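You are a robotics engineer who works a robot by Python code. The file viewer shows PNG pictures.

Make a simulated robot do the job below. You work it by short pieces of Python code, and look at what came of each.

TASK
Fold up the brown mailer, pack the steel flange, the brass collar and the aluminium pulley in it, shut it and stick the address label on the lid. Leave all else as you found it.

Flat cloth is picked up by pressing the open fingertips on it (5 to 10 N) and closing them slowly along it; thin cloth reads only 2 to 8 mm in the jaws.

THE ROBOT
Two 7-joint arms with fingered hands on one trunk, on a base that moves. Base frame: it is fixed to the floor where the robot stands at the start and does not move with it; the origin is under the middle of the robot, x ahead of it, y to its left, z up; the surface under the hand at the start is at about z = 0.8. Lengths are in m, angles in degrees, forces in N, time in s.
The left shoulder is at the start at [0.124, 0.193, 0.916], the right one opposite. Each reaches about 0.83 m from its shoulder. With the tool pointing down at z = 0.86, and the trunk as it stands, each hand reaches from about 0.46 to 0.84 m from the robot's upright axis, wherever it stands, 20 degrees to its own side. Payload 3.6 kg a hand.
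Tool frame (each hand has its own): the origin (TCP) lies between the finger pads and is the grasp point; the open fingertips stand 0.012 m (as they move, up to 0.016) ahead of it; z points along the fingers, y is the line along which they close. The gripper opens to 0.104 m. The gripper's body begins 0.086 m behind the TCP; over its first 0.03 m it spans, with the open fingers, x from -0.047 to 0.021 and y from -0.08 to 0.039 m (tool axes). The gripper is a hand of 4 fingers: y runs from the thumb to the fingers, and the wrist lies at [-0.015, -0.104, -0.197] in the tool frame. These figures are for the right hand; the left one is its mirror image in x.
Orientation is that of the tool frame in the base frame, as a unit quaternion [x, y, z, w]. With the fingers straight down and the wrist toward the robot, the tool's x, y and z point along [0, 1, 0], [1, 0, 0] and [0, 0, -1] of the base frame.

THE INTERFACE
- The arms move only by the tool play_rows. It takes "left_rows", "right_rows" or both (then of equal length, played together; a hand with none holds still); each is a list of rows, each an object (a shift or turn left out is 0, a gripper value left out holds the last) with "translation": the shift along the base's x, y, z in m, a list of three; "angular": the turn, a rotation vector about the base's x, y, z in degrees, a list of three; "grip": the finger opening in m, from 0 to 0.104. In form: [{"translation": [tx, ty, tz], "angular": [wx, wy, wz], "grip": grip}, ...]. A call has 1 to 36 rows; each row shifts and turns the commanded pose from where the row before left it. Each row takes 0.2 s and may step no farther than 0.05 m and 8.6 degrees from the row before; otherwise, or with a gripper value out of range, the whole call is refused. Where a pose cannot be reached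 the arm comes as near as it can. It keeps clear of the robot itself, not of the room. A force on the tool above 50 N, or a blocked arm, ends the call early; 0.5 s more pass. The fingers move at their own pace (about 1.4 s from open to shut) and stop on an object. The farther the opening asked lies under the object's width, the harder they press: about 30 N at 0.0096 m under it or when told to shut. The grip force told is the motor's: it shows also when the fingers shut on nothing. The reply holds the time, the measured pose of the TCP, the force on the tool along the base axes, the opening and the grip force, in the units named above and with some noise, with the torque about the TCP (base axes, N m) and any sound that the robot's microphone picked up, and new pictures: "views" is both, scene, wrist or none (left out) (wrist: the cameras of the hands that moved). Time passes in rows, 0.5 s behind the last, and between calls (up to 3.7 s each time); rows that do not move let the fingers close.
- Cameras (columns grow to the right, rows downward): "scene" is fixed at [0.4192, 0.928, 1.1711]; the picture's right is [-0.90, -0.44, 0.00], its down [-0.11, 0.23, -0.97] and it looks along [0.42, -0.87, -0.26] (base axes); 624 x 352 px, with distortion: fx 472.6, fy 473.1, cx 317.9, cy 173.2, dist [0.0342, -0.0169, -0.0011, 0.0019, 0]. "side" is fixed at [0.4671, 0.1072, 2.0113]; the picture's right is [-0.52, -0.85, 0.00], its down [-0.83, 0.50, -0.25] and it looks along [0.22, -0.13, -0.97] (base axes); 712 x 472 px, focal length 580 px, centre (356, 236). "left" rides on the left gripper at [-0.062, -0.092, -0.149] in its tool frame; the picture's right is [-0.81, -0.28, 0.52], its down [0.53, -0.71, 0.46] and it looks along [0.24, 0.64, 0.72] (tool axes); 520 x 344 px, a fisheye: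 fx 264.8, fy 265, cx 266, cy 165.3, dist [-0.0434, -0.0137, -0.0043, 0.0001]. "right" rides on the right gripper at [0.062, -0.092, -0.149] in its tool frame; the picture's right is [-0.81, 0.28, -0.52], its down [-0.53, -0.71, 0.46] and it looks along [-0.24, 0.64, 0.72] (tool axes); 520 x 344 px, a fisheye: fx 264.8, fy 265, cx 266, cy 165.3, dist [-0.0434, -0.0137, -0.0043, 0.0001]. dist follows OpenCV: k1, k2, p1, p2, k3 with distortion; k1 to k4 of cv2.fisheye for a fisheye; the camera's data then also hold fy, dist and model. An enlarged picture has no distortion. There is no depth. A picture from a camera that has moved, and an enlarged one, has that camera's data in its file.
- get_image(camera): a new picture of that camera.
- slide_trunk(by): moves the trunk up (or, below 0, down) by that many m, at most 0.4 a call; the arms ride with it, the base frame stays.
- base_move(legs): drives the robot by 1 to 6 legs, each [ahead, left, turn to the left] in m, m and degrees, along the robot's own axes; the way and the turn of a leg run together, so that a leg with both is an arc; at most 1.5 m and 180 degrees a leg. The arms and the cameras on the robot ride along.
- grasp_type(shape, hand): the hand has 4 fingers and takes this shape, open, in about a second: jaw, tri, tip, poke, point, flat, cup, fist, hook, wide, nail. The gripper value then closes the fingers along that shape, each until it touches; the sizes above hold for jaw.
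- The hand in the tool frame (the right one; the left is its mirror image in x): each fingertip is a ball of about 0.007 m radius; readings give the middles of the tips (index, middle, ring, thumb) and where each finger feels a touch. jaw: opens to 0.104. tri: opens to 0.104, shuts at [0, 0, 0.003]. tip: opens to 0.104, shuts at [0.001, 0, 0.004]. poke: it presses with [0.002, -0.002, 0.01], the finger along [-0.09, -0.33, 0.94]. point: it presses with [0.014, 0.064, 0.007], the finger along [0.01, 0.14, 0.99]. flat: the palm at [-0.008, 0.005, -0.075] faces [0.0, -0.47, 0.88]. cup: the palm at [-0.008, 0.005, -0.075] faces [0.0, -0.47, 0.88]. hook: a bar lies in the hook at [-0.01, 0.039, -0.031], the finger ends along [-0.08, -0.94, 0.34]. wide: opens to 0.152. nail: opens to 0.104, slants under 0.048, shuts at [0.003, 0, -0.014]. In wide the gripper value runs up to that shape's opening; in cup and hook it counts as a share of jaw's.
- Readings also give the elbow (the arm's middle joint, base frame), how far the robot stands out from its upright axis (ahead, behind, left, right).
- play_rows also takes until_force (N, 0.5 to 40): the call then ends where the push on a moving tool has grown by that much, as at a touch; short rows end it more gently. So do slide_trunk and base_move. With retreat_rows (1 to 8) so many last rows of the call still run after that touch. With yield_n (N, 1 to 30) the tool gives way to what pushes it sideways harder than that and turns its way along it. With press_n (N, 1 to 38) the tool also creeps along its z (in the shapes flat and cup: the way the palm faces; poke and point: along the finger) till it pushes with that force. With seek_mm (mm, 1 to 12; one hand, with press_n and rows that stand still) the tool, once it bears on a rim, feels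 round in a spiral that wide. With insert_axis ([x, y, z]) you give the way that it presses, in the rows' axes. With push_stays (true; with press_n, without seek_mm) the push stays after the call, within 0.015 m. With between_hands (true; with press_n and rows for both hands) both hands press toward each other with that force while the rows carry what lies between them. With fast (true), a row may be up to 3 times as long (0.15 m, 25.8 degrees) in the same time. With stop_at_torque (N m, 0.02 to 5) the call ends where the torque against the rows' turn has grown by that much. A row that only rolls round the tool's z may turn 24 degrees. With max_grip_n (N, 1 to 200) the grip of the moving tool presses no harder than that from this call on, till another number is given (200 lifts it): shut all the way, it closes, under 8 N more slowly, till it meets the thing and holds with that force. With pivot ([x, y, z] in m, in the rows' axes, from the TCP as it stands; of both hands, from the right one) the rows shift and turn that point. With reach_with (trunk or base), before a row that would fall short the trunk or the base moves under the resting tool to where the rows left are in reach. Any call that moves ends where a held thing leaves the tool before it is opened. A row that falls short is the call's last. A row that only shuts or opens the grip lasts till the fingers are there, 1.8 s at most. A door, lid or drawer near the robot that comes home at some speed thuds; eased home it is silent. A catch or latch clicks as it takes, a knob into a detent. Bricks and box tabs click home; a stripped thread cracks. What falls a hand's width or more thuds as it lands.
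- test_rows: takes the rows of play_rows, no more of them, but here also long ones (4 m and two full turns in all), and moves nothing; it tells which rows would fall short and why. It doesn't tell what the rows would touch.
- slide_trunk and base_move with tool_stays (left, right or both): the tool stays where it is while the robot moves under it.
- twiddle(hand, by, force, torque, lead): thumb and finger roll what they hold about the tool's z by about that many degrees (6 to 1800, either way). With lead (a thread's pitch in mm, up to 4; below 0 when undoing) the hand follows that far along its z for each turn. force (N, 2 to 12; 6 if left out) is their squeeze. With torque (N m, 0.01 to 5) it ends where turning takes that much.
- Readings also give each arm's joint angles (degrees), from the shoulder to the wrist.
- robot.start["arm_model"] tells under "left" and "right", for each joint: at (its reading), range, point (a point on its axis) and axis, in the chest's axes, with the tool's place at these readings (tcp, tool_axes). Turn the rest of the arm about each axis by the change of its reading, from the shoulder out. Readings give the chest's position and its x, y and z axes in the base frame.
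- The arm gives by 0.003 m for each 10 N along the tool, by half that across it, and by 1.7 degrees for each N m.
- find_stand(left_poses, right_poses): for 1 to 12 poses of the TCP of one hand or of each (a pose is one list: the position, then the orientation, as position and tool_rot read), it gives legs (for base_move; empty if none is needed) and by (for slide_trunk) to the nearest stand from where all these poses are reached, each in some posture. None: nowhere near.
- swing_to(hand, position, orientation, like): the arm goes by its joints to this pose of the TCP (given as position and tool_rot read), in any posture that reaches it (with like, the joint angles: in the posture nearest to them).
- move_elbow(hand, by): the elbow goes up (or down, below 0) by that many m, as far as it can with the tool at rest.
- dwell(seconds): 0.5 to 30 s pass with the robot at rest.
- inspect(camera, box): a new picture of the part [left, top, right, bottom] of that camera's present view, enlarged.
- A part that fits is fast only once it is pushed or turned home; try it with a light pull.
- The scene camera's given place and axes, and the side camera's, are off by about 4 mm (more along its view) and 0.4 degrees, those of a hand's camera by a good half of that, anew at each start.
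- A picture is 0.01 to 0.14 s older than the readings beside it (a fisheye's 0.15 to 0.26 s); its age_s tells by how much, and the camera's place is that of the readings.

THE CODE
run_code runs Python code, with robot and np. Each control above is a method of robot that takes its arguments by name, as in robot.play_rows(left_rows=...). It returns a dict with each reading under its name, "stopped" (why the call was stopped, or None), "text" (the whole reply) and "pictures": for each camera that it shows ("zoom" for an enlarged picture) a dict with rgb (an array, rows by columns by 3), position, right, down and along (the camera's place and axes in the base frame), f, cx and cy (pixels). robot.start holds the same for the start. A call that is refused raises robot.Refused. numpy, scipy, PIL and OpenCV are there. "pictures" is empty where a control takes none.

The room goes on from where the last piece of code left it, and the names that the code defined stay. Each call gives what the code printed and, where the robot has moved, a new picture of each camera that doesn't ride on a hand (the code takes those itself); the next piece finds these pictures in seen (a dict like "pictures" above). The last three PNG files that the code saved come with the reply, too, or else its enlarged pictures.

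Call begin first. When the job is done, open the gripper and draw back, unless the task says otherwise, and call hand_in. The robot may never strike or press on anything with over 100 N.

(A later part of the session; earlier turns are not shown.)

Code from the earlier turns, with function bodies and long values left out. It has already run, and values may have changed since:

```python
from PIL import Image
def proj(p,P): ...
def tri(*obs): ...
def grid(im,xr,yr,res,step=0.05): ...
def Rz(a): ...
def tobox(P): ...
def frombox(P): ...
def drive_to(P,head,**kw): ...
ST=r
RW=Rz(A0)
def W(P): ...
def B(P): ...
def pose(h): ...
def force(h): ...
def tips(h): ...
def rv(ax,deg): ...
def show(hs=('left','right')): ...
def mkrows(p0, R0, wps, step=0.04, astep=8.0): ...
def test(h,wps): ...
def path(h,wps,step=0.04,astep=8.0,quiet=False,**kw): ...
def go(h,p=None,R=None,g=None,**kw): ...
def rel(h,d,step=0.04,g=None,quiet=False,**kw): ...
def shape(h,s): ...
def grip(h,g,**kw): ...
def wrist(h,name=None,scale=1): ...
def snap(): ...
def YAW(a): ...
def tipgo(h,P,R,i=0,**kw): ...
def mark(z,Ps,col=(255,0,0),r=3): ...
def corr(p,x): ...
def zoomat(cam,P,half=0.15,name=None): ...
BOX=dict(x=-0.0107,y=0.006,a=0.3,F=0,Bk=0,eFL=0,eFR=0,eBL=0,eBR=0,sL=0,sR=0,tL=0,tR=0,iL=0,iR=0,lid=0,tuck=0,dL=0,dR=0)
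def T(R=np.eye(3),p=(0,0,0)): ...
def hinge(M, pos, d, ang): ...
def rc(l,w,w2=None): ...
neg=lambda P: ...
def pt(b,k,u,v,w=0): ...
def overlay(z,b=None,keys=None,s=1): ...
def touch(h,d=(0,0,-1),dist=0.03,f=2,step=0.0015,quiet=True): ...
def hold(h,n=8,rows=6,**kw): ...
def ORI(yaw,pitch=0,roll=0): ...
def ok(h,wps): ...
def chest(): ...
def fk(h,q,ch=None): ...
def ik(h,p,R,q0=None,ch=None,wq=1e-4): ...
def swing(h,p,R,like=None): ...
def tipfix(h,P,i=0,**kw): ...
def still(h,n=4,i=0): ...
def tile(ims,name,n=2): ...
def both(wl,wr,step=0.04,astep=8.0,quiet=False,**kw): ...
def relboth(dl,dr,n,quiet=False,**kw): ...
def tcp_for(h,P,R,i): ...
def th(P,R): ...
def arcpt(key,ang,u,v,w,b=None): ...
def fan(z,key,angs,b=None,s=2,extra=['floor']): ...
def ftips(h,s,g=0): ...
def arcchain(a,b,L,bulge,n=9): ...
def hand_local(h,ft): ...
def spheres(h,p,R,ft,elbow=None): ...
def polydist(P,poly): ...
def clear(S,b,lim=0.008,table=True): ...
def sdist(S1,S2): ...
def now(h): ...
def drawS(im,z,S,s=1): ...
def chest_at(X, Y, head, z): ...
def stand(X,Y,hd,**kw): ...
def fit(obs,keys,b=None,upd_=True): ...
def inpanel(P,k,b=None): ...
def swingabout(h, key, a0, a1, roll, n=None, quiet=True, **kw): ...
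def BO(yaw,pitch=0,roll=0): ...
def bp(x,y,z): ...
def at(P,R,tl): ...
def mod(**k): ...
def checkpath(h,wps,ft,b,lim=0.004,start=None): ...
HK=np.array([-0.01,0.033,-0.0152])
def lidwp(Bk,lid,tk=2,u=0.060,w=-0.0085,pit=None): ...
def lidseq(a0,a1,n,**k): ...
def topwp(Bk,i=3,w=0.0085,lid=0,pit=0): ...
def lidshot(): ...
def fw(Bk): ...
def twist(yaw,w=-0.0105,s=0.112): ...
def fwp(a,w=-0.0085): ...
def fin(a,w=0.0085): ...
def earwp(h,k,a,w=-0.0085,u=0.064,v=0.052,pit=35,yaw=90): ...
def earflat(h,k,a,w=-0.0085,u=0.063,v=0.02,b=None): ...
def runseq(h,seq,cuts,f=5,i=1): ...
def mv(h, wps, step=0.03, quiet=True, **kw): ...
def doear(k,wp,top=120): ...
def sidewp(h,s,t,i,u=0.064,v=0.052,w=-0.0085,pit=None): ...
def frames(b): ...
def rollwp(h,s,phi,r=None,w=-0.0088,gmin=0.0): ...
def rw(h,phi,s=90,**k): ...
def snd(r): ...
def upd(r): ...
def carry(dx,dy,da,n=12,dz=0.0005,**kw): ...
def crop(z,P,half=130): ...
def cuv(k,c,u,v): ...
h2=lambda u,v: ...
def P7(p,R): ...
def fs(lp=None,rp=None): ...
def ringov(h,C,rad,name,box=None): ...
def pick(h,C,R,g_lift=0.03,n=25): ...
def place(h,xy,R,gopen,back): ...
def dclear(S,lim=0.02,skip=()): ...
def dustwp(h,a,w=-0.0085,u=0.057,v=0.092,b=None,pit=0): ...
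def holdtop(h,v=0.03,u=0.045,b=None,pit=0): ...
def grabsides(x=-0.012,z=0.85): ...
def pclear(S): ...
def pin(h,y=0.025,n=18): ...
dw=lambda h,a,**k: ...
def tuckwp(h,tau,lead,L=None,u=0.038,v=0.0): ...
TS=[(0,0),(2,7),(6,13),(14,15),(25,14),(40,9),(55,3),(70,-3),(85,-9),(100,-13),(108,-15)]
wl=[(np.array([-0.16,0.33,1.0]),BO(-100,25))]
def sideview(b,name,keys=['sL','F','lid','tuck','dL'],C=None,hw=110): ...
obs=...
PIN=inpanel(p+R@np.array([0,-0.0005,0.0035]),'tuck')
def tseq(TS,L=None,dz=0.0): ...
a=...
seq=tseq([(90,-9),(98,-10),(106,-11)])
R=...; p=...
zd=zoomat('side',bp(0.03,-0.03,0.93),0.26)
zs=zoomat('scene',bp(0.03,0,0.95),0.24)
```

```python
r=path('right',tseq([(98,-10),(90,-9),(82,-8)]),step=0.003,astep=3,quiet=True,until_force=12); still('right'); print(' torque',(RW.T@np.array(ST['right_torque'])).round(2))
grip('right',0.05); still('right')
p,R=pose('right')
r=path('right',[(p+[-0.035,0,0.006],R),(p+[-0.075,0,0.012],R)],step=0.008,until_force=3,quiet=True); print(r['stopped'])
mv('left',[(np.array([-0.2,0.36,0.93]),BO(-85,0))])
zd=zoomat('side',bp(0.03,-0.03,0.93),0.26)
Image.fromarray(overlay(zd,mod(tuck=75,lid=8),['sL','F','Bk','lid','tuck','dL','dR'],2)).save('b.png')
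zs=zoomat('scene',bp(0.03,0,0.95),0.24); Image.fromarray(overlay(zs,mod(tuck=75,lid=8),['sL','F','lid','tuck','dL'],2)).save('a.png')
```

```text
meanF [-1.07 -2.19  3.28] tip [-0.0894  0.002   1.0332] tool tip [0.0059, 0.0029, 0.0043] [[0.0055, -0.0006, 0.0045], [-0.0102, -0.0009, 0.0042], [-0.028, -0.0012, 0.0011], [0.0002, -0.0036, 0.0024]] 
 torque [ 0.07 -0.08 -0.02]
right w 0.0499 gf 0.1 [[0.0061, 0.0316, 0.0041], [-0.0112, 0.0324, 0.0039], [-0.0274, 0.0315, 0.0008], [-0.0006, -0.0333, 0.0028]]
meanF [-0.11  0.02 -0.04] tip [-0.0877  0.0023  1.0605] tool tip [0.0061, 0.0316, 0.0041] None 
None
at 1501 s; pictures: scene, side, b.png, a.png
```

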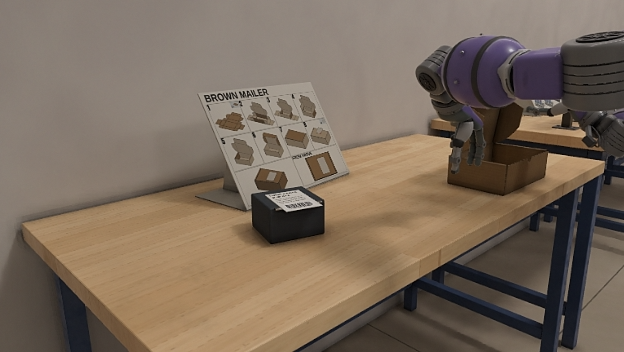

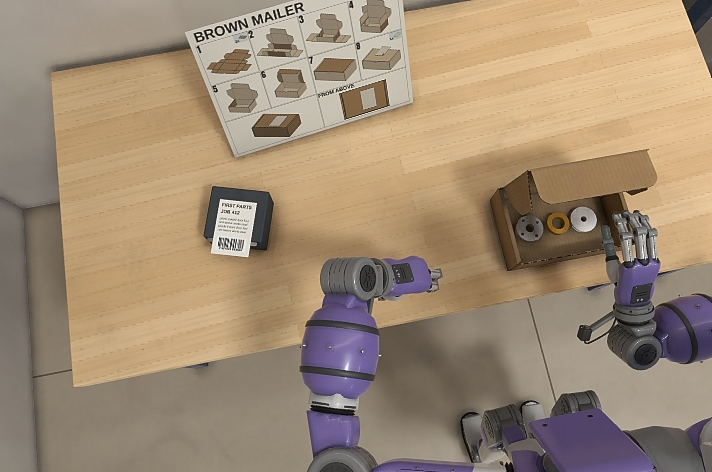

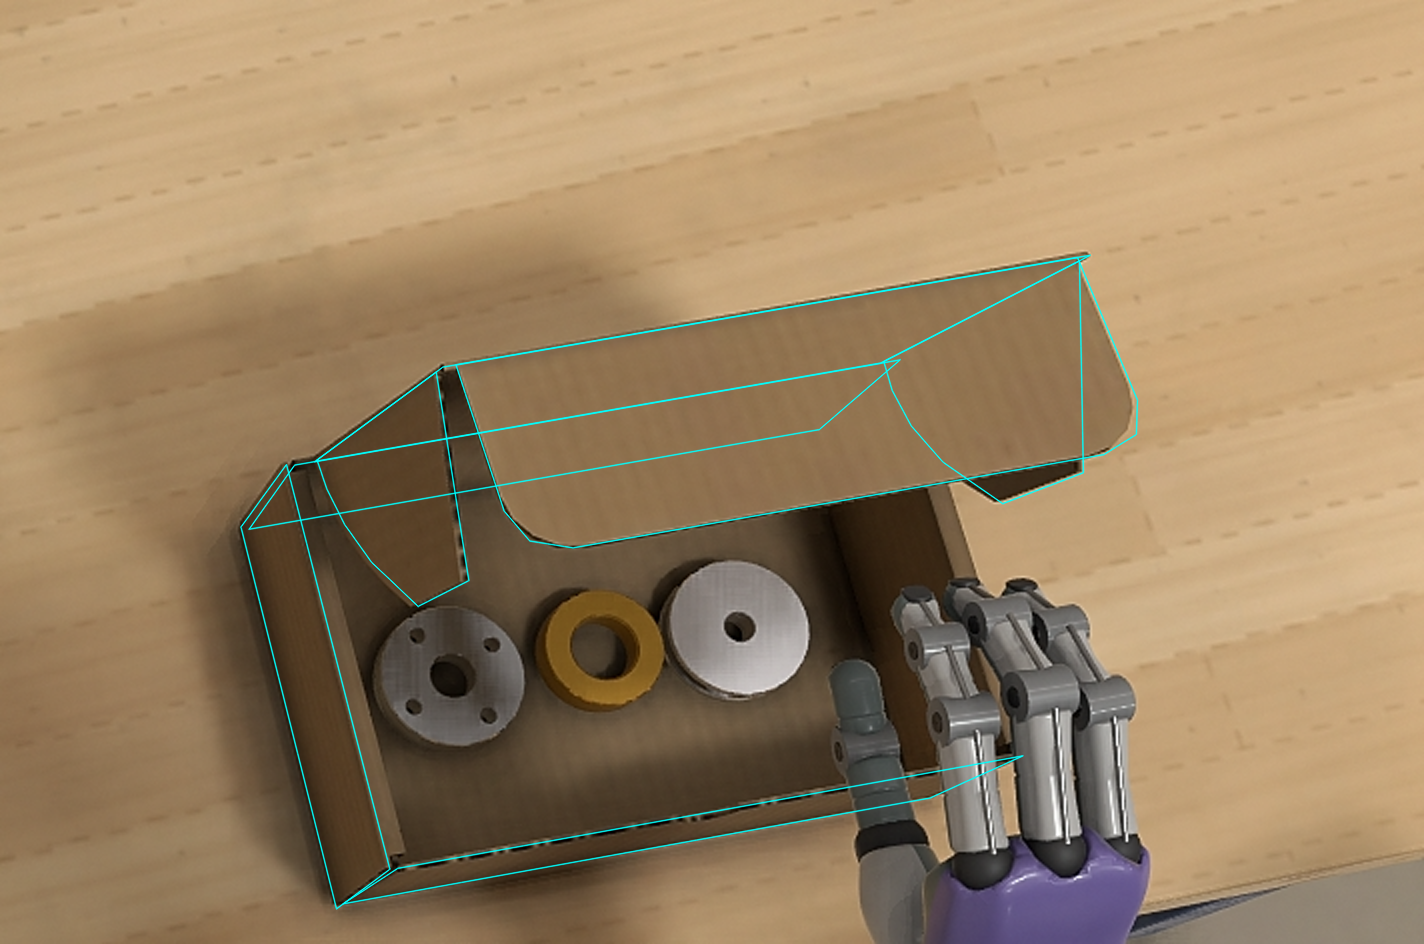

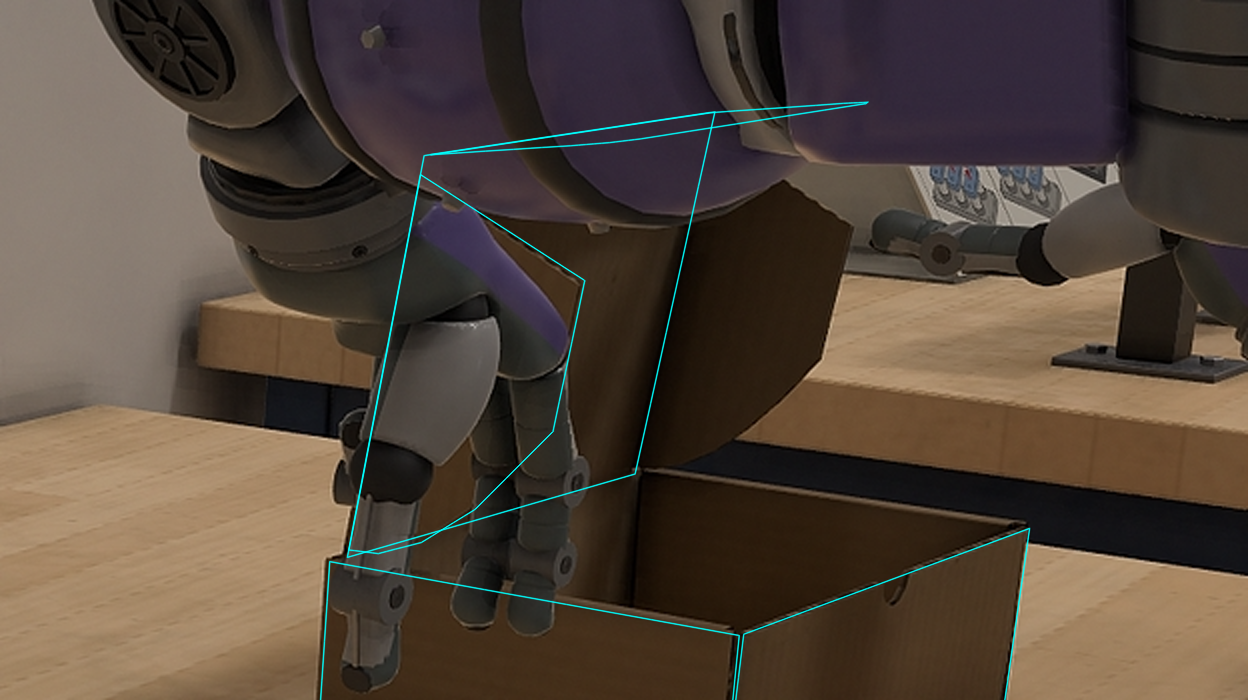

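```python
BOX.update(lid=8,tuck=75)
p,R=pose('right'); wr=[(p+[-0.03,-0.10,0.0],BO(10,70)),(np.array([-0.22,-0.16,0.99]),BO(15,55))]
if ok('right',wr): mv('right',wr)
shape('right','poke'); shape('left','hook'); print(ST['left_grip_width'],ST['right_grip_width'],HK)
still('left'); print(ST['left_fingertips'],ST['right_fingertips'])
```

```text
right hand would fall short: row 1, 2 (row 1: joint 4 at its end (1 is at the shoulder); short by 0.023 m and 4.0 degrees; the last pose is in reach with the trunk moved by 0.05 m; with reach_with the robot looks for a place from which the rows are in reach)
right poke [[0.0015, 0.0029, 0.0037], [-0.0096, -0.0029, -0.042], [-0.0246, -0.0074, -0.0521], [0.0113, 0.0014, -0.0387]]
left hook [[-0.0078, 0.0335, -0.0159], [0.0114, 0.038, -0.0088], [0.0285, 0.0331, -0.0136], [-0.0492, 0.0488, -0.0429]]
0.0396 0.0 [-0.01    0.033  -0.0152]
meanF [0.02 0.17 0.1 ] tip [-0.2038  0.3255  0.9444] tool tip [-0.0077, 0.0334, -0.0159] None 
[[-0.0077, 0.0334, -0.0159], [0.0112, 0.0365, -0.0118], [0.028, 0.0305, -0.0157], [-0.0495, 0.0477, -0.0408]] [[0.0022, -0.0015, 0.003], [-0.0091, -0.0038, -0.048], [-0.0252, -0.0073, -0.0545], [0.0058, -0.0033, -0.041]]
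at 1505 s; pictures: scene, side
```

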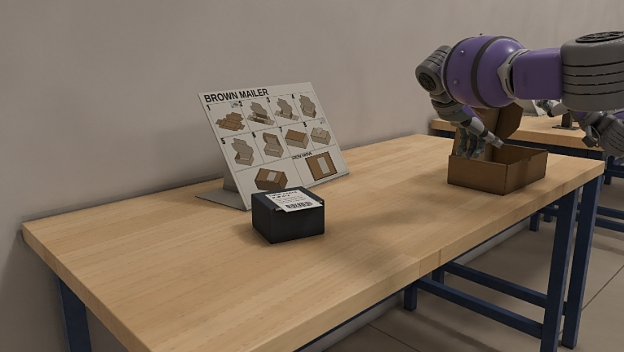

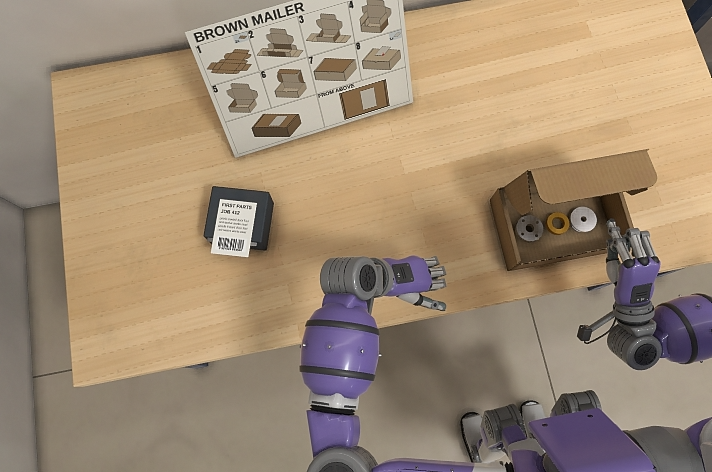

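```python
stand(-0.65,0.02,0)
def Awp(L,u=None,v=0.022,w=-0.0085,tau=None):
    b=mod(lid=L,tuck=BOX['tuck'] if tau is None else tau); M=frames(b)['lid']
    u=u or np.interp(L,[8,55],[0.132,0.105]); R=BO(-8,np.interp(L,[8,60,90],[0,8,12]))
    t=ftips('left','hook')[:3]@R.T@M[:3,:3]; ref=t.mean(0); ref[2]=t[:,2].max()
    return (M[:3,3]+M[:3,:3]@(np.array([u,v,w])-ref),R),b
def Bwp(L,tau,u=0.05,v=0.0,w=-0.0085):
    b=mod(lid=L,tuck=tau); return at(pt(b,'tuck',u,v,w),BO(18,62),[0.002,-0.001,0.003]),b
q=None
for L in [8,20,30,45,58,68,80,90]:
    (p,R),b=Awp(L,tau=75 if L<58 else 100 if L<70 else 90); q,e1,e2=ik('left',p,R,q); S=spheres('left',p,R,ftips('left','hook'),fk('left',q)[2][3]); print(L,p.round(3),q.round(),round(e1,4),clear(S,b,0.012))
q=None
for L,tau,u,w in [(56,75,0.05,-0.03),(56,75,0.05,-0.0085),(56,90,0.05,-0.0085),(58,106,0.05,-0.0085),(63,106,0.047,-0.0085),(68,104,0.04,-0.0085),(68,104,0.04,-0.03)]:
    (p,R),b=Bwp(L,tau,u,w=w); q,e1,e2=ik('right',p,R,q); S=spheres('right',p,R,ftips('right','poke'),fk('right',q)[2][3])
    (pa,Ra),_=Awp(L); qa,_,_=ik('left',pa,Ra); Sa=spheres('left',pa,Ra,ftips('left','hook'),fk('left',qa)[2][3])
    print(L,tau,p.round(3),q.round(),round(e1,4),clear(S,b,0.02),sdist(S,Sa),'tip',inpanel(pt(b,'tuck',0.072,0,-0.0015),'F',b).round(4))
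```

```text
stand [-0.6484  0.0195] 0.1 None
8 [-0.065  0.02   0.998] [ 84.  12. -47.  94.  28. -96.  42.] 0.0 lid/idxtip:0 lid/ringtip:3 lid/midtip:5 tuck/th:7 lid/th:7 lid/idx:10
20 [-0.09   0.02   0.986] [ 80.  14. -48. 102.  25. -98.  45.] 0.0 lid/idxtip:0 lid/ringtip:3 lid/midtip:4 lid/th:7 tuck/th:7 lid/idx:11
30 [-0.108  0.02   0.973] [ 77.  16. -50. 107.  23. -98.  47.] 0.0 lid/idxtip:0 lid/ringtip:3 lid/midtip:3 lid/th:8 tuck/th:8 lid/idx:11
45 [-0.128  0.02   0.948] [ 72.  18. -52. 113.  18. -96.  50.] 0.0 lid/idxtip:0 lid/midtip:1 lid/ringtip:2 lid/idx:11
58 [-0.14   0.02   0.925] [ 68.  20. -55. 116.  13. -93.  52.] 0.0 lid/midtip:0 lid/idxtip:0 lid/ringtip:2 lid/idx:10 lid/mid:11
68 [-0.149  0.02   0.91 ] [ 65.  21. -56. 117.  10. -91.  54.] 0.0 lid/midtip:0 lid/idxtip:1 lid/ringtip:3 lid/mid:11 lid/idx:11
80 [-0.157  0.02   0.889] [ 62.  23. -59. 118.   5. -88.  56.] 0.0 lid/midtip:0 lid/idxtip:3 lid/ringtip:3 lid/mid:9 lid/idx:11 lid/ring:12
90 [-0.16   0.02   0.871] [ 60.  24. -60. 117.   2. -84.  57.] 0.0 lid/midtip:0 lid/idxtip:4 lid/ringtip:4 lid/mid:8 lid/idx:11 lid/ring:11
56 75 [-0.21   0.002  0.96 ] [ 67.  43. -97. 130. -64. -76.  98.] 0.0  ('mid', 'cam', np.float64(0.009)) tip [ 0.1207  0.     -0.0222]
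56 75 [-0.196  0.002  0.943] [ 67.  42. -97. 125. -64. -74. 102.] 0.0 tuck/idxtip:0 tuck/idx:12 ('mid', 'th', np.float64(0.027)) tip [ 0.1207  0.     -0.0222]
56 90 [-0.188  0.001  0.933] [ 67.  41. -97. 122. -65. -73. 104.] 0.0 tuck/idxtip:0 tuck/idx:11 ('mid', 'th', np.float64(0.026)) tip [ 0.1075  0.     -0.0087]
58 106 [-0.178  0.001  0.919] [ 67.  40. -97. 119. -66. -72. 107.] 0.0 tuck/idxtip:0 tuck/idx:9 ('mid', 'th', np.float64(0.023)) tip [ 0.0925 -0.      0.0081]
63 106 [-0.18   0.001  0.909] [ 66.  40. -97. 117. -67. -72. 108.] 0.0 tuck/idxtip:0 tuck/idx:9 ('mid', 'th', np.float64(0.022)) tip [ 0.0792 -0.      0.0071]
68 104 [-0.182  0.001  0.903] [ 66.  40. -98. 116. -68. -72. 109.] 0.0 tuck/idxtip:0 tuck/idx:8 F/idxtip:14 ('mid', 'th', np.float64(0.019)) tip [0.0662 0.     0.0048]
68 104 [-0.204  0.002  0.906] [ 64.  40. -99. 119. -70. -74. 107.] 0.0  ('mid', 'th', np.float64(0.03)) tip [0.0662 0.     0.0048]
at 1506 s; pictures: scene, side
```

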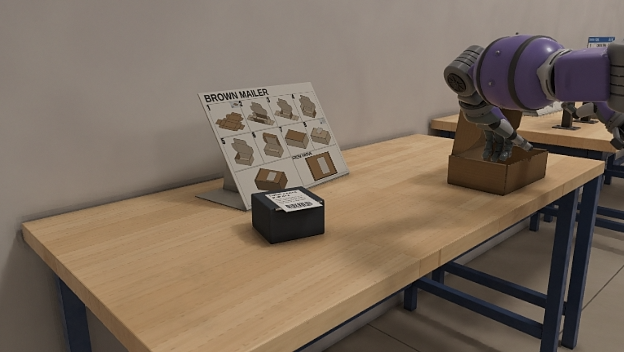

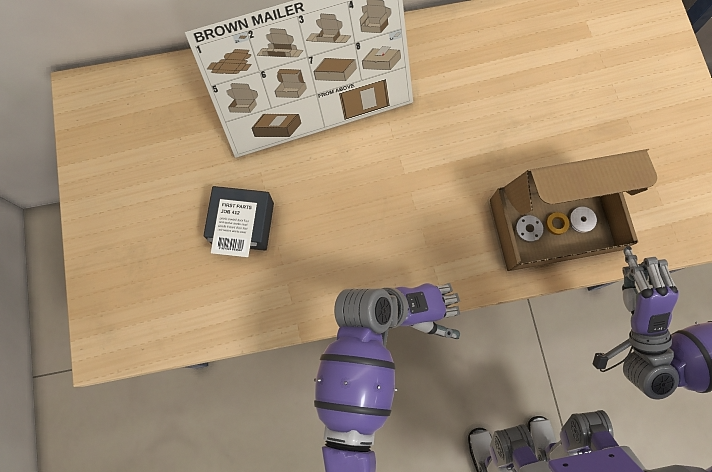

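```python
def Awp(L,u=None,v=None,w=-0.0085,tau=None):
    b=mod(lid=L,tuck=BOX['tuck'] if tau is None else tau); M=frames(b)['lid']
    u=u or np.interp(L,[8,55],[0.132,0.10]); v=np.interp(L,[8,55],[0.015,0.025]) if v is None else v
    R=BO(np.interp(L,[8,35,56],[-4,-10,-42]),np.interp(L,[8,60,90],[0,8,12]))
    t=ftips('left','hook')[:3]@R.T@M[:3,:3]; ref=t.mean(0); ref[2]=t[:,2].max()
    return (M[:3,3]+M[:3,:3]@(np.array([u,v,w])-ref),R),b
RB=BO(18,62); pB=bp(-0.145,-0.03,0.925)
wr=[(np.array([-0.235,-0.03,0.99]),BO(10,72)),(pB,RB)]
(p1,R1),_=Awp(8,w=-0.02)
wl=[(np.array([-0.17,0.27,1.05]),BO(-40)),(p1+[-0.01,0.10,0.075],R1),(p1+[0,0,0.06],R1),(p1,R1)]
for L in [8,20,35,45,56]:
    (p,R),b=Awp(L); S=spheres('left',p,R,ftips('left','hook')); Sr=spheres('right',pB,RB,ftips('right','poke')); print(L,clear(S,b,0.01),'|',clear(Sr,b,0.03),sdist(S,Sr))
(p,R),b=Bwp(56,75,v=-0.008,w=-0.025); print(sdist(S,spheres('right',p,R,ftips('right','poke'))))
if ok('right',wr) and checkpath('right',wr,ftips('right','poke'),BOX) and ok('left',wl) and checkpath('left',wl,ftips('left','hook'),BOX):
    mv('right',wr); mv('left',wl[:3]); r=mv('left',wl[3:],until_force=3)
    if not r['stopped']:
        seq=[Awp(L)[0] for L in [8,11,14,17,20,23,26,29,32,35]]
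        res=runseq('left',seq,[3,6,8],f=5,i=1)
zd=zoomat('side',bp(0.0,0.0,0.92),0.26)
Image.fromarray(overlay(zd,mod(lid=35),['sL','F','Bk','lid','tuck','dL','dR'],2)).save('b.png')
```

```text
8 lid/idxtip:0 lid/ringtip:1 lid/midtip:4 tuck/th:9 lid/th:9 |  ('cam', 'mid', np.float64(0.163))
20 lid/idxtip:0 lid/ringtip:2 lid/midtip:3 lid/th:6 tuck/th:6 |  ('cam', 'mid', np.float64(0.133))
35 lid/idxtip:0 lid/midtip:3 lid/ringtip:4 lid/th:9 tuck/th:9 |  ('cam', 'mid', np.float64(0.097))
45 lid/idxtip:0 lid/midtip:5 lid/ringtip:10 |  ('cam', 'mid', np.float64(0.092))
56 lid/idxtip:0 lid/midtip:5 lid/idx:9 |  ('th', 'idxtip', np.float64(0.113))
('th', 'idxtip', np.float64(0.059))
every row is in reach
clear
every row is in reach
clear
meanF [0.95 0.11 0.91] tip [-0.0407  0.0217  1.0067] tool tip [0.0112, 0.0365, -0.0118] [[-0.0093, 0.0279, -0.0143], None, None, None] 
meanF [1.5  0.23 0.83] tip [-0.0578  0.0218  0.9937] tool tip [0.0112, 0.0365, -0.0118] [[-0.0119, 0.0293, -0.0097], None, None, None] 
meanF [ 1.4  -0.11  1.57] tip [-0.068   0.0229  0.9873] tool tip [0.0112, 0.0365, -0.0118] [[-0.0118, 0.0284, -0.009], None, None, None] 
meanF [1.54 0.52 1.08] tip [-0.0756  0.0259  0.9765] tool tip [0.0112, 0.0365, -0.0118] [[-0.0121, 0.0296, -0.0094], None, None, None]
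at 1524 s; pictures: scene, side, b.png
```

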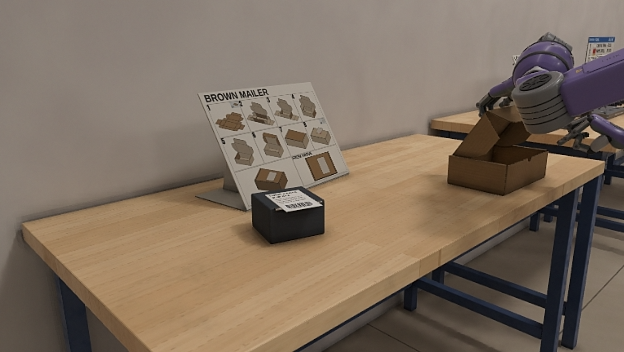

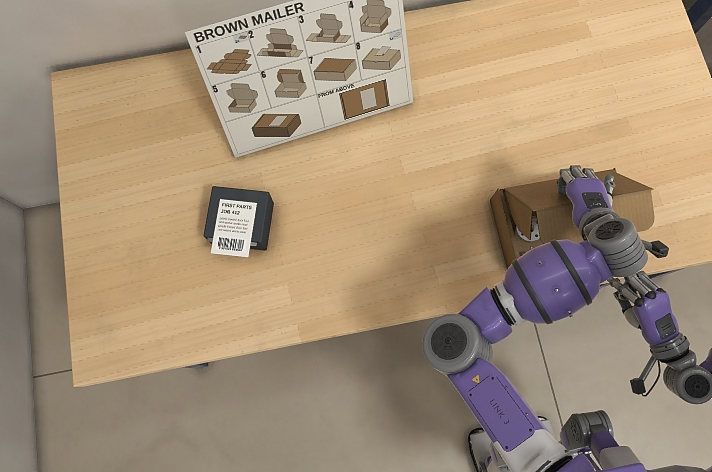

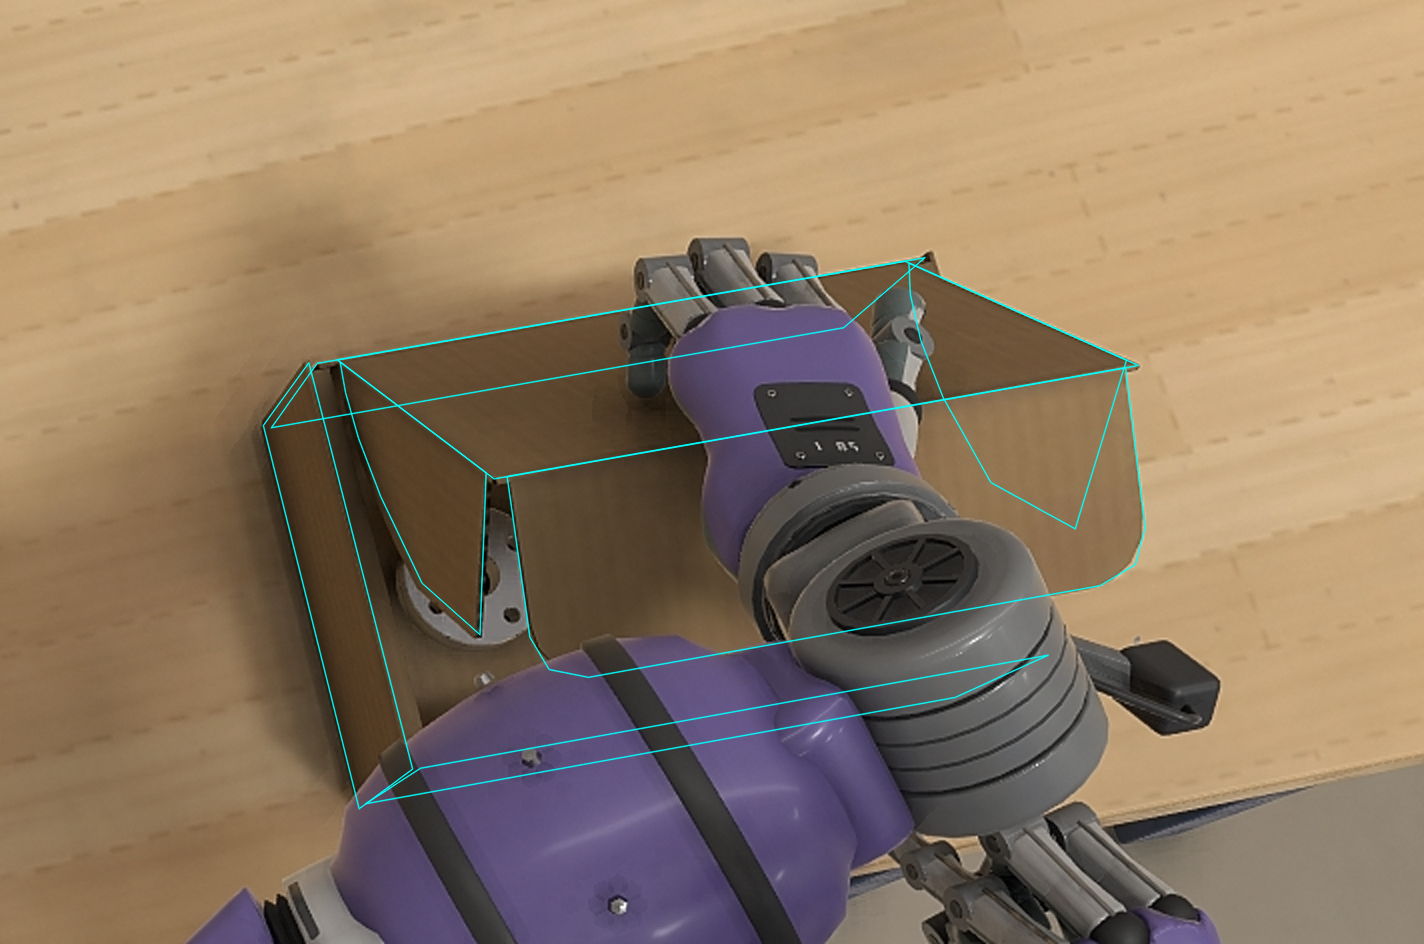

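```python
seq=[Awp(L)[0] for L in [38,41,44,47,50,53,56]]
res=runseq('left',seq,[3,5],f=4,i=0)
b=mod(lid=56)
zd=zoomat('side',bp(0.0,0.0,0.92),0.26)
Image.fromarray(overlay(zd,b,['sL','F','Bk','lid','tuck','dL','dR'],2)).save('b.png')
zs=zoomat('scene',bp(-0.02,0,0.9),0.2); Image.fromarray(overlay(zs,b,['sL','F','lid','tuck','dL'],2)).save('a.png')
wrist('right','c.png',2)
```

```text
meanF [ 1.71 -0.48  1.52] tip [-0.0965  0.0076  0.9684] tool tip [-0.0086, 0.0336, -0.0166] [[-0.0111, 0.0287, -0.0084], None, None, None] 
meanF [1.74 0.18 1.53] tip [-0.1039  0.0134  0.9601] tool tip [-0.0079, 0.0332, -0.0164] [[-0.0122, 0.0296, -0.0093], None, None, None] 
meanF [1.83 0.27 1.1 ] tip [-0.1103  0.0141  0.9521] tool tip [-0.0088, 0.033, -0.0169] [[-0.0123, 0.0288, -0.0096], None, None, None]
at 1530 s; pictures: scene, side, b.png, a.png, c.png
```

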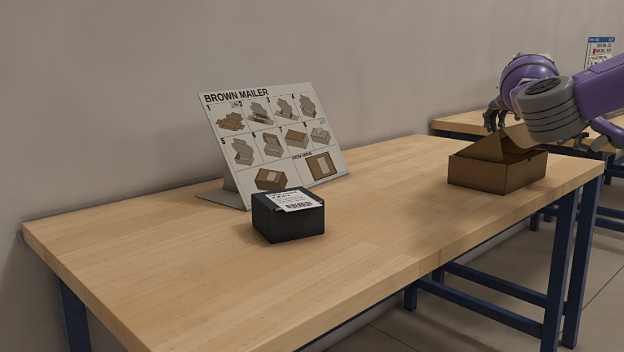

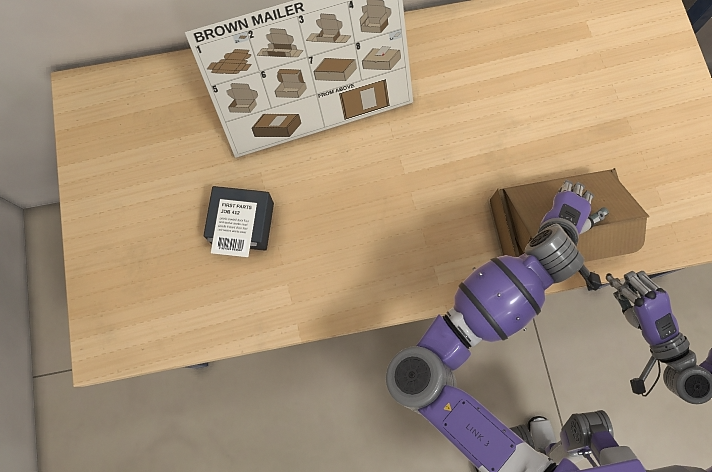

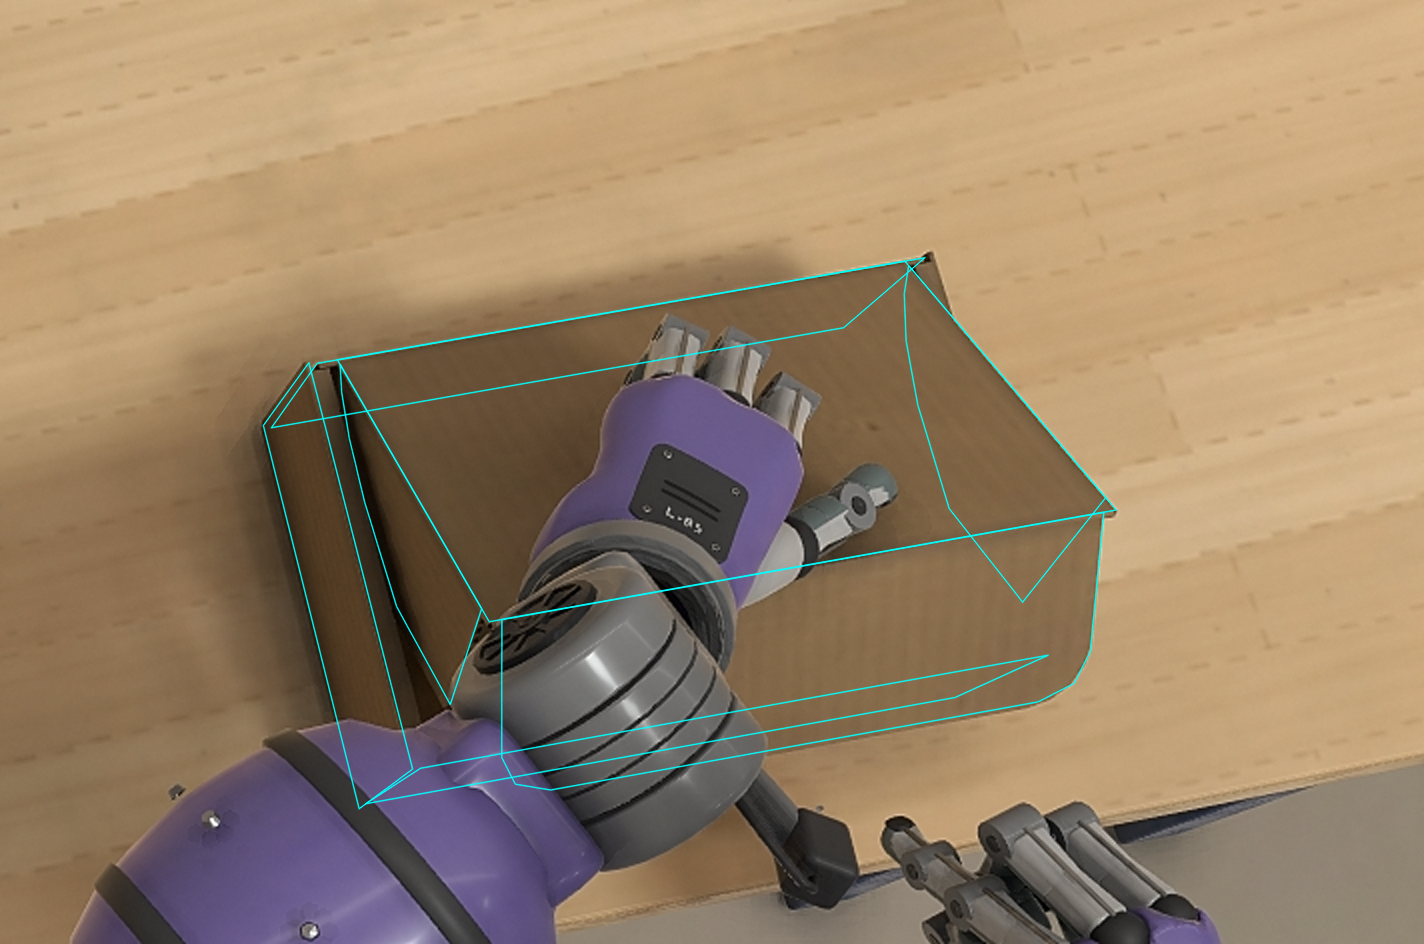

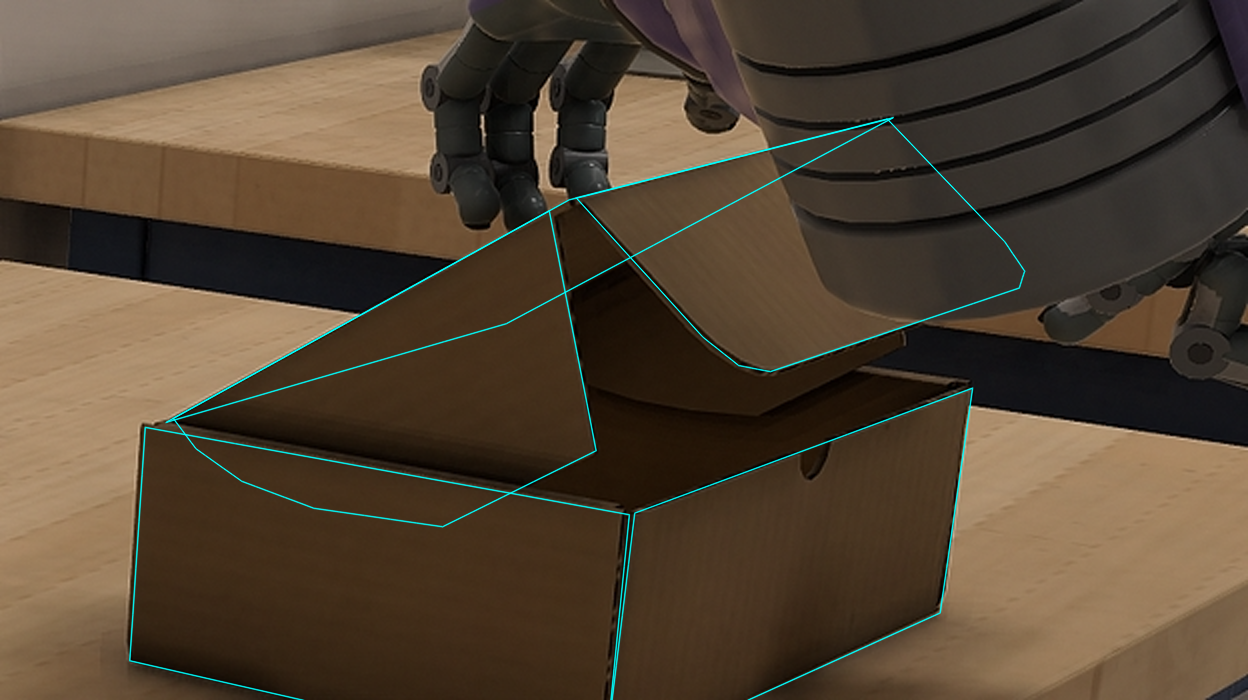

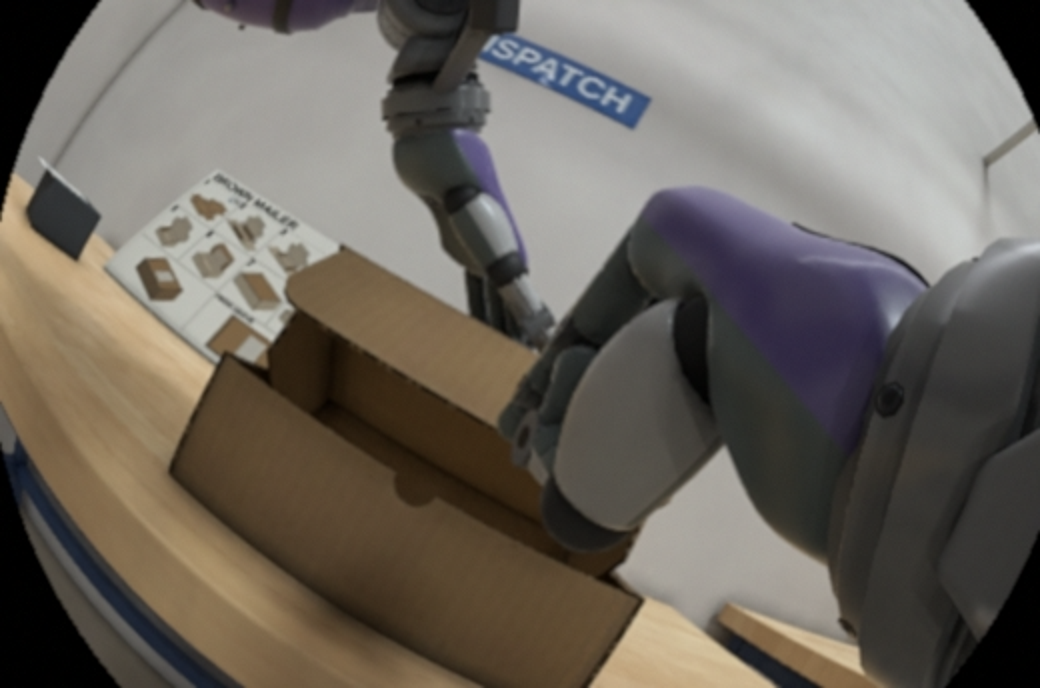

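```python
BOX.update(lid=56)
Bw=lambda L,tau,u=0.05,w=-0.0085: Bwp(L,tau,u,v=-0.004,w=w)[0]
wr=[Bw(56,75,0.06,-0.035),Bw(56,75,0.05,-0.018)]
if checkpath('right',wr,ftips('right','poke'),BOX) and ok('right',wr):
    r=mv('right',wr,step=0.015,until_force=3)
    if not r['stopped']:
        seq=[Bw(56,t) for t in [75,80,85,90,95,100,105]]
        res=runseq('right',seq,[3,5],f=7,i=0); still('left')
b=mod(lid=56,tuck=105)
zs=zoomat('scene',bp(-0.02,0,0.9),0.2); Image.fromarray(overlay(zs,b,['sL','F','lid','tuck','dL'],2)).save('a.png')
zd=zoomat('side',bp(0.0,0.0,0.92),0.26)
Image.fromarray(overlay(zd,b,['sL','F','Bk','lid','tuck'],2)).save('b.png')
```

```text
clear
every row is in reach
meanF [-1.39  0.    0.89] tip [-0.1897  0.0012  0.934 ] tool tip [0.0021, 0.0018, 0.0039] [[-0.0036, 0.0039, 0.0099], None, None, None] 
meanF [-2.21  0.46  1.61] tip [-0.1826  0.0006  0.9303] tool tip [0.0022, 0.0014, 0.0027] [[-0.0032, 0.0032, 0.0103], None, None, None] 
meanF [-1.52  0.    1.35] tip [-0.18    0.0002  0.9204] tool tip [0.0034, -0.0051, 0.0006] [[-0.003, -0.0047, 0.0074], None, None, None] 
meanF [ 0.24 -0.07  0.06] tip [-0.1094  0.0153  0.9502] tool tip [-0.0083, 0.0331, -0.0162] None
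at 1541 s; pictures: scene, side, a.png, b.png
```

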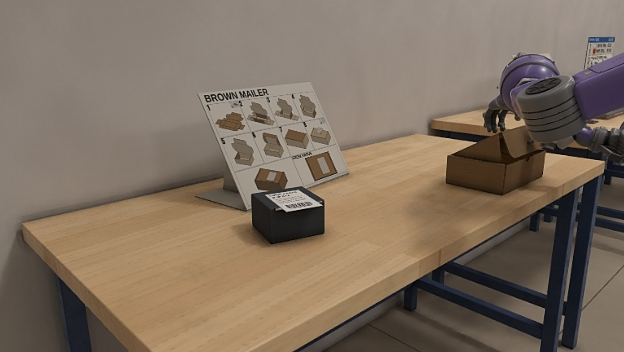

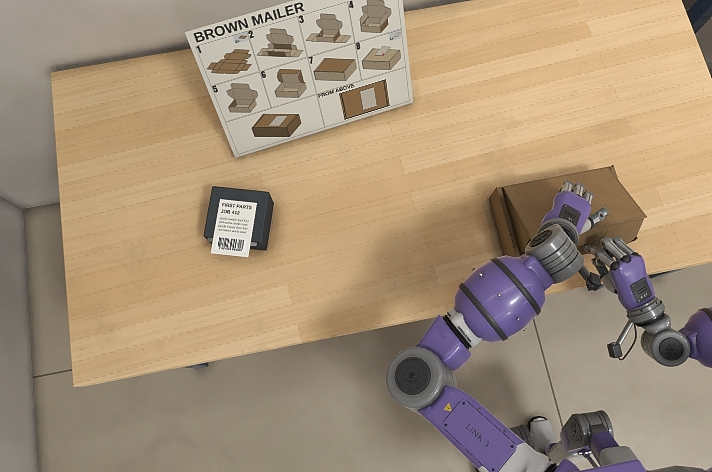

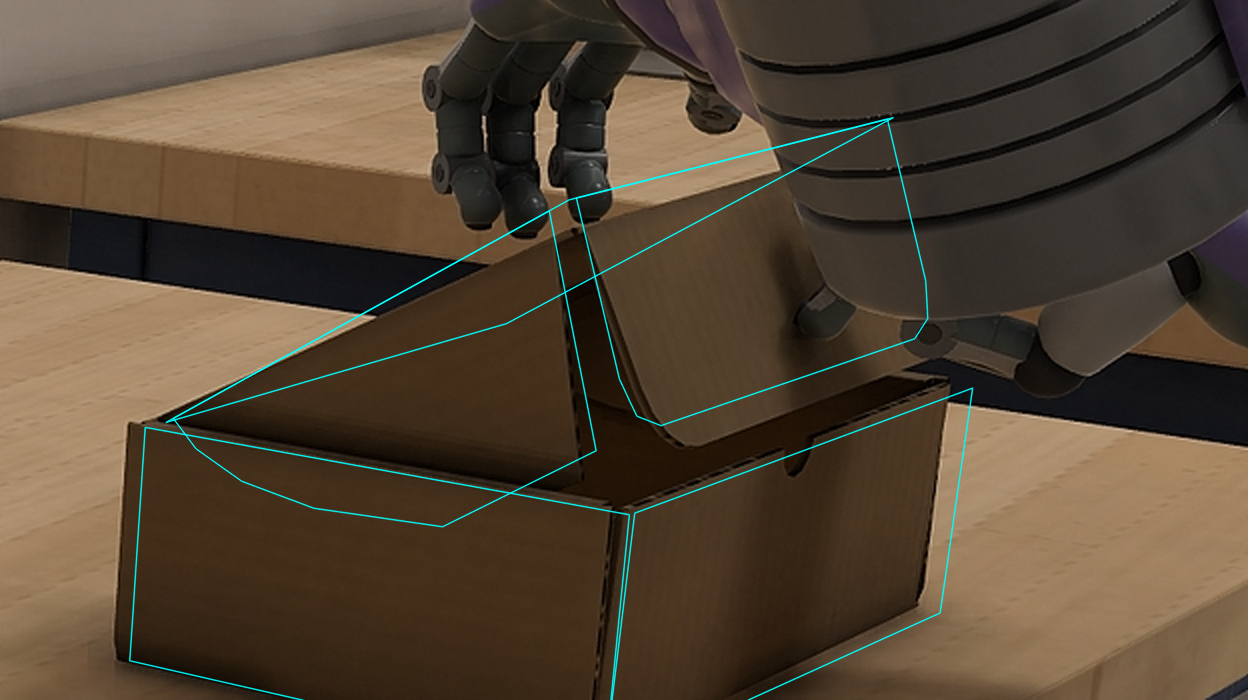

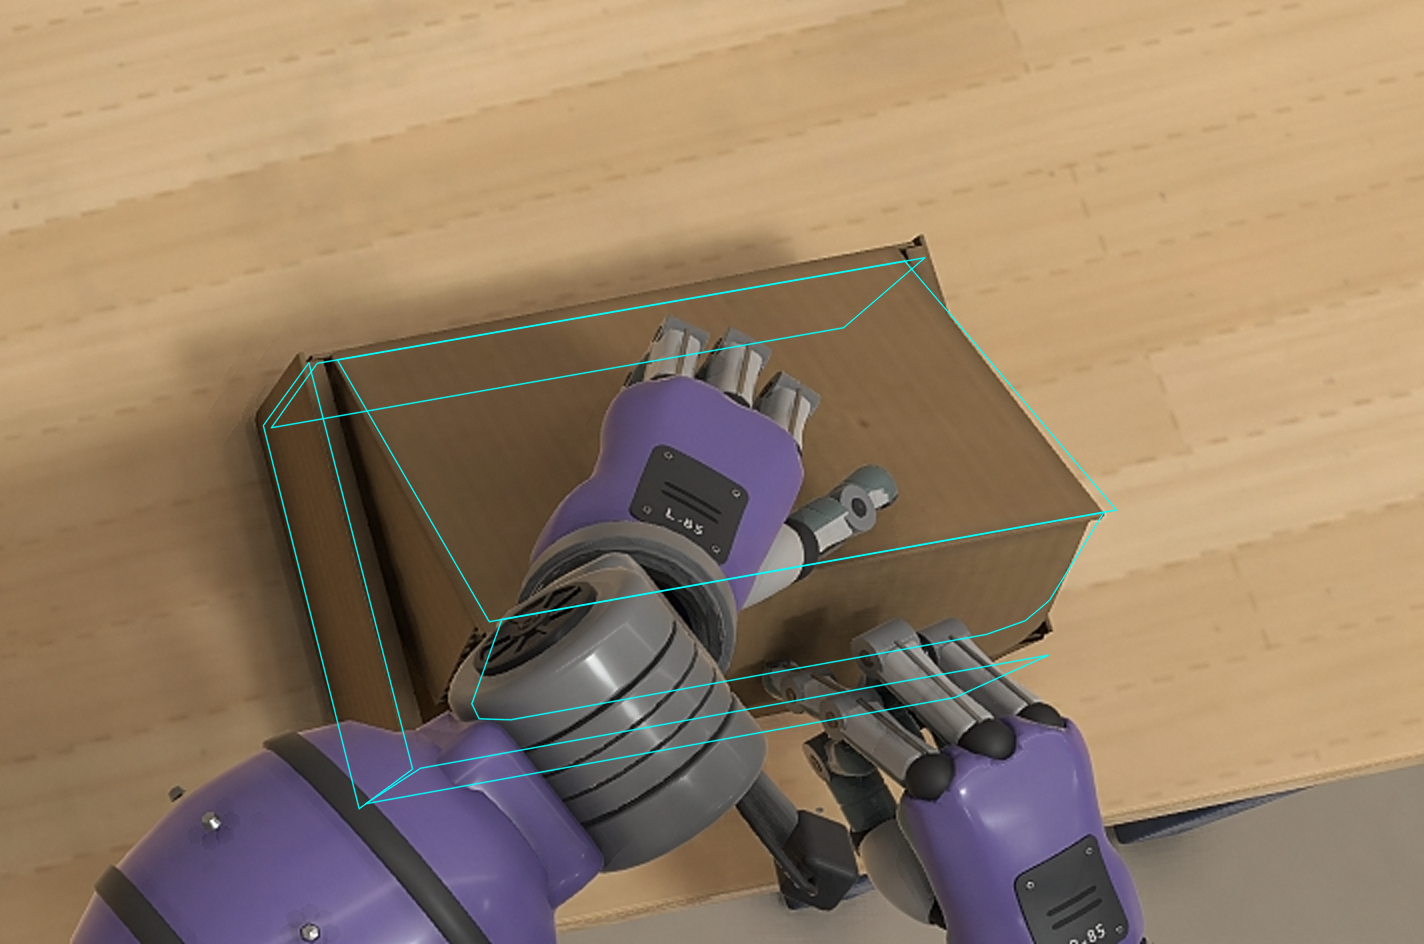

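```python
obs=[(zs,2,115,657,'sL',0,-0.0805),(zs,2,129,424,'sL',0.078,-0.0805),(zs,2,608,508,'sL',0.078,0.0805),(zs,2,949,380,'F',0.078,0.1205),(zs,2,577,231,'lid',0.155,0.1125),(zs,2,690,446,'tuck',0.072,0.09),(zs,2,579,480,'dL',0.069,-0.124),
(zd,2,256,418,'sL',0,-0.0805),(zd,2,301,355,'sL',0.078,-0.0805),(zd,2,923,237,'sR',0.078,0.0805),(zd,2,1104,516,'lid',0.155,-0.1125),(zd,2,1052,629,'F',0.078,0.1205)]
fit(obs,['x','y','a','lid','tuck','F'],b=mod(lid=60,tuck=93))
print('tip in F frame',inpanel(pt(BOX,'tuck',0.072,0,-0.0015),'F'),'finger',inpanel(tips('right')[0],'tuck'),'A',[inpanel(t,'lid').round(4) for t in tips('left')])
Image.fromarray(overlay(zs,BOX,['sL','F','lid','tuck','dL'],2)).save('a.png')
wrist('right','c.png',2)
```

```text
{'x': -0.097, 'y': 0.0031, 'a': 0.3848, 'lid': 60.191, 'tuck': 93.8172, 'F': 89.2844} [ 0.4  0.4  0.8  0.4  2.7  0.9 -0.5  1.1 -1.5  0.2  0.3  1.1  0.7  0.4  1.  -1.2  1.  -1.3  0.1 -0.6 -0.1 -1.4 -3.2  1.3]
tip in F frame [ 0.0925  0.     -0.0074] finger [ 0.0476 -0.0024 -0.0101] A [array([ 0.1152,  0.0123, -0.0147]), array([ 0.0993,  0.0239, -0.0194]), array([ 0.0951,  0.0407, -0.0254]), array([ 0.1454, -0.0256, -0.0276])]
at 1541 s; pictures: a.png, c.png
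```

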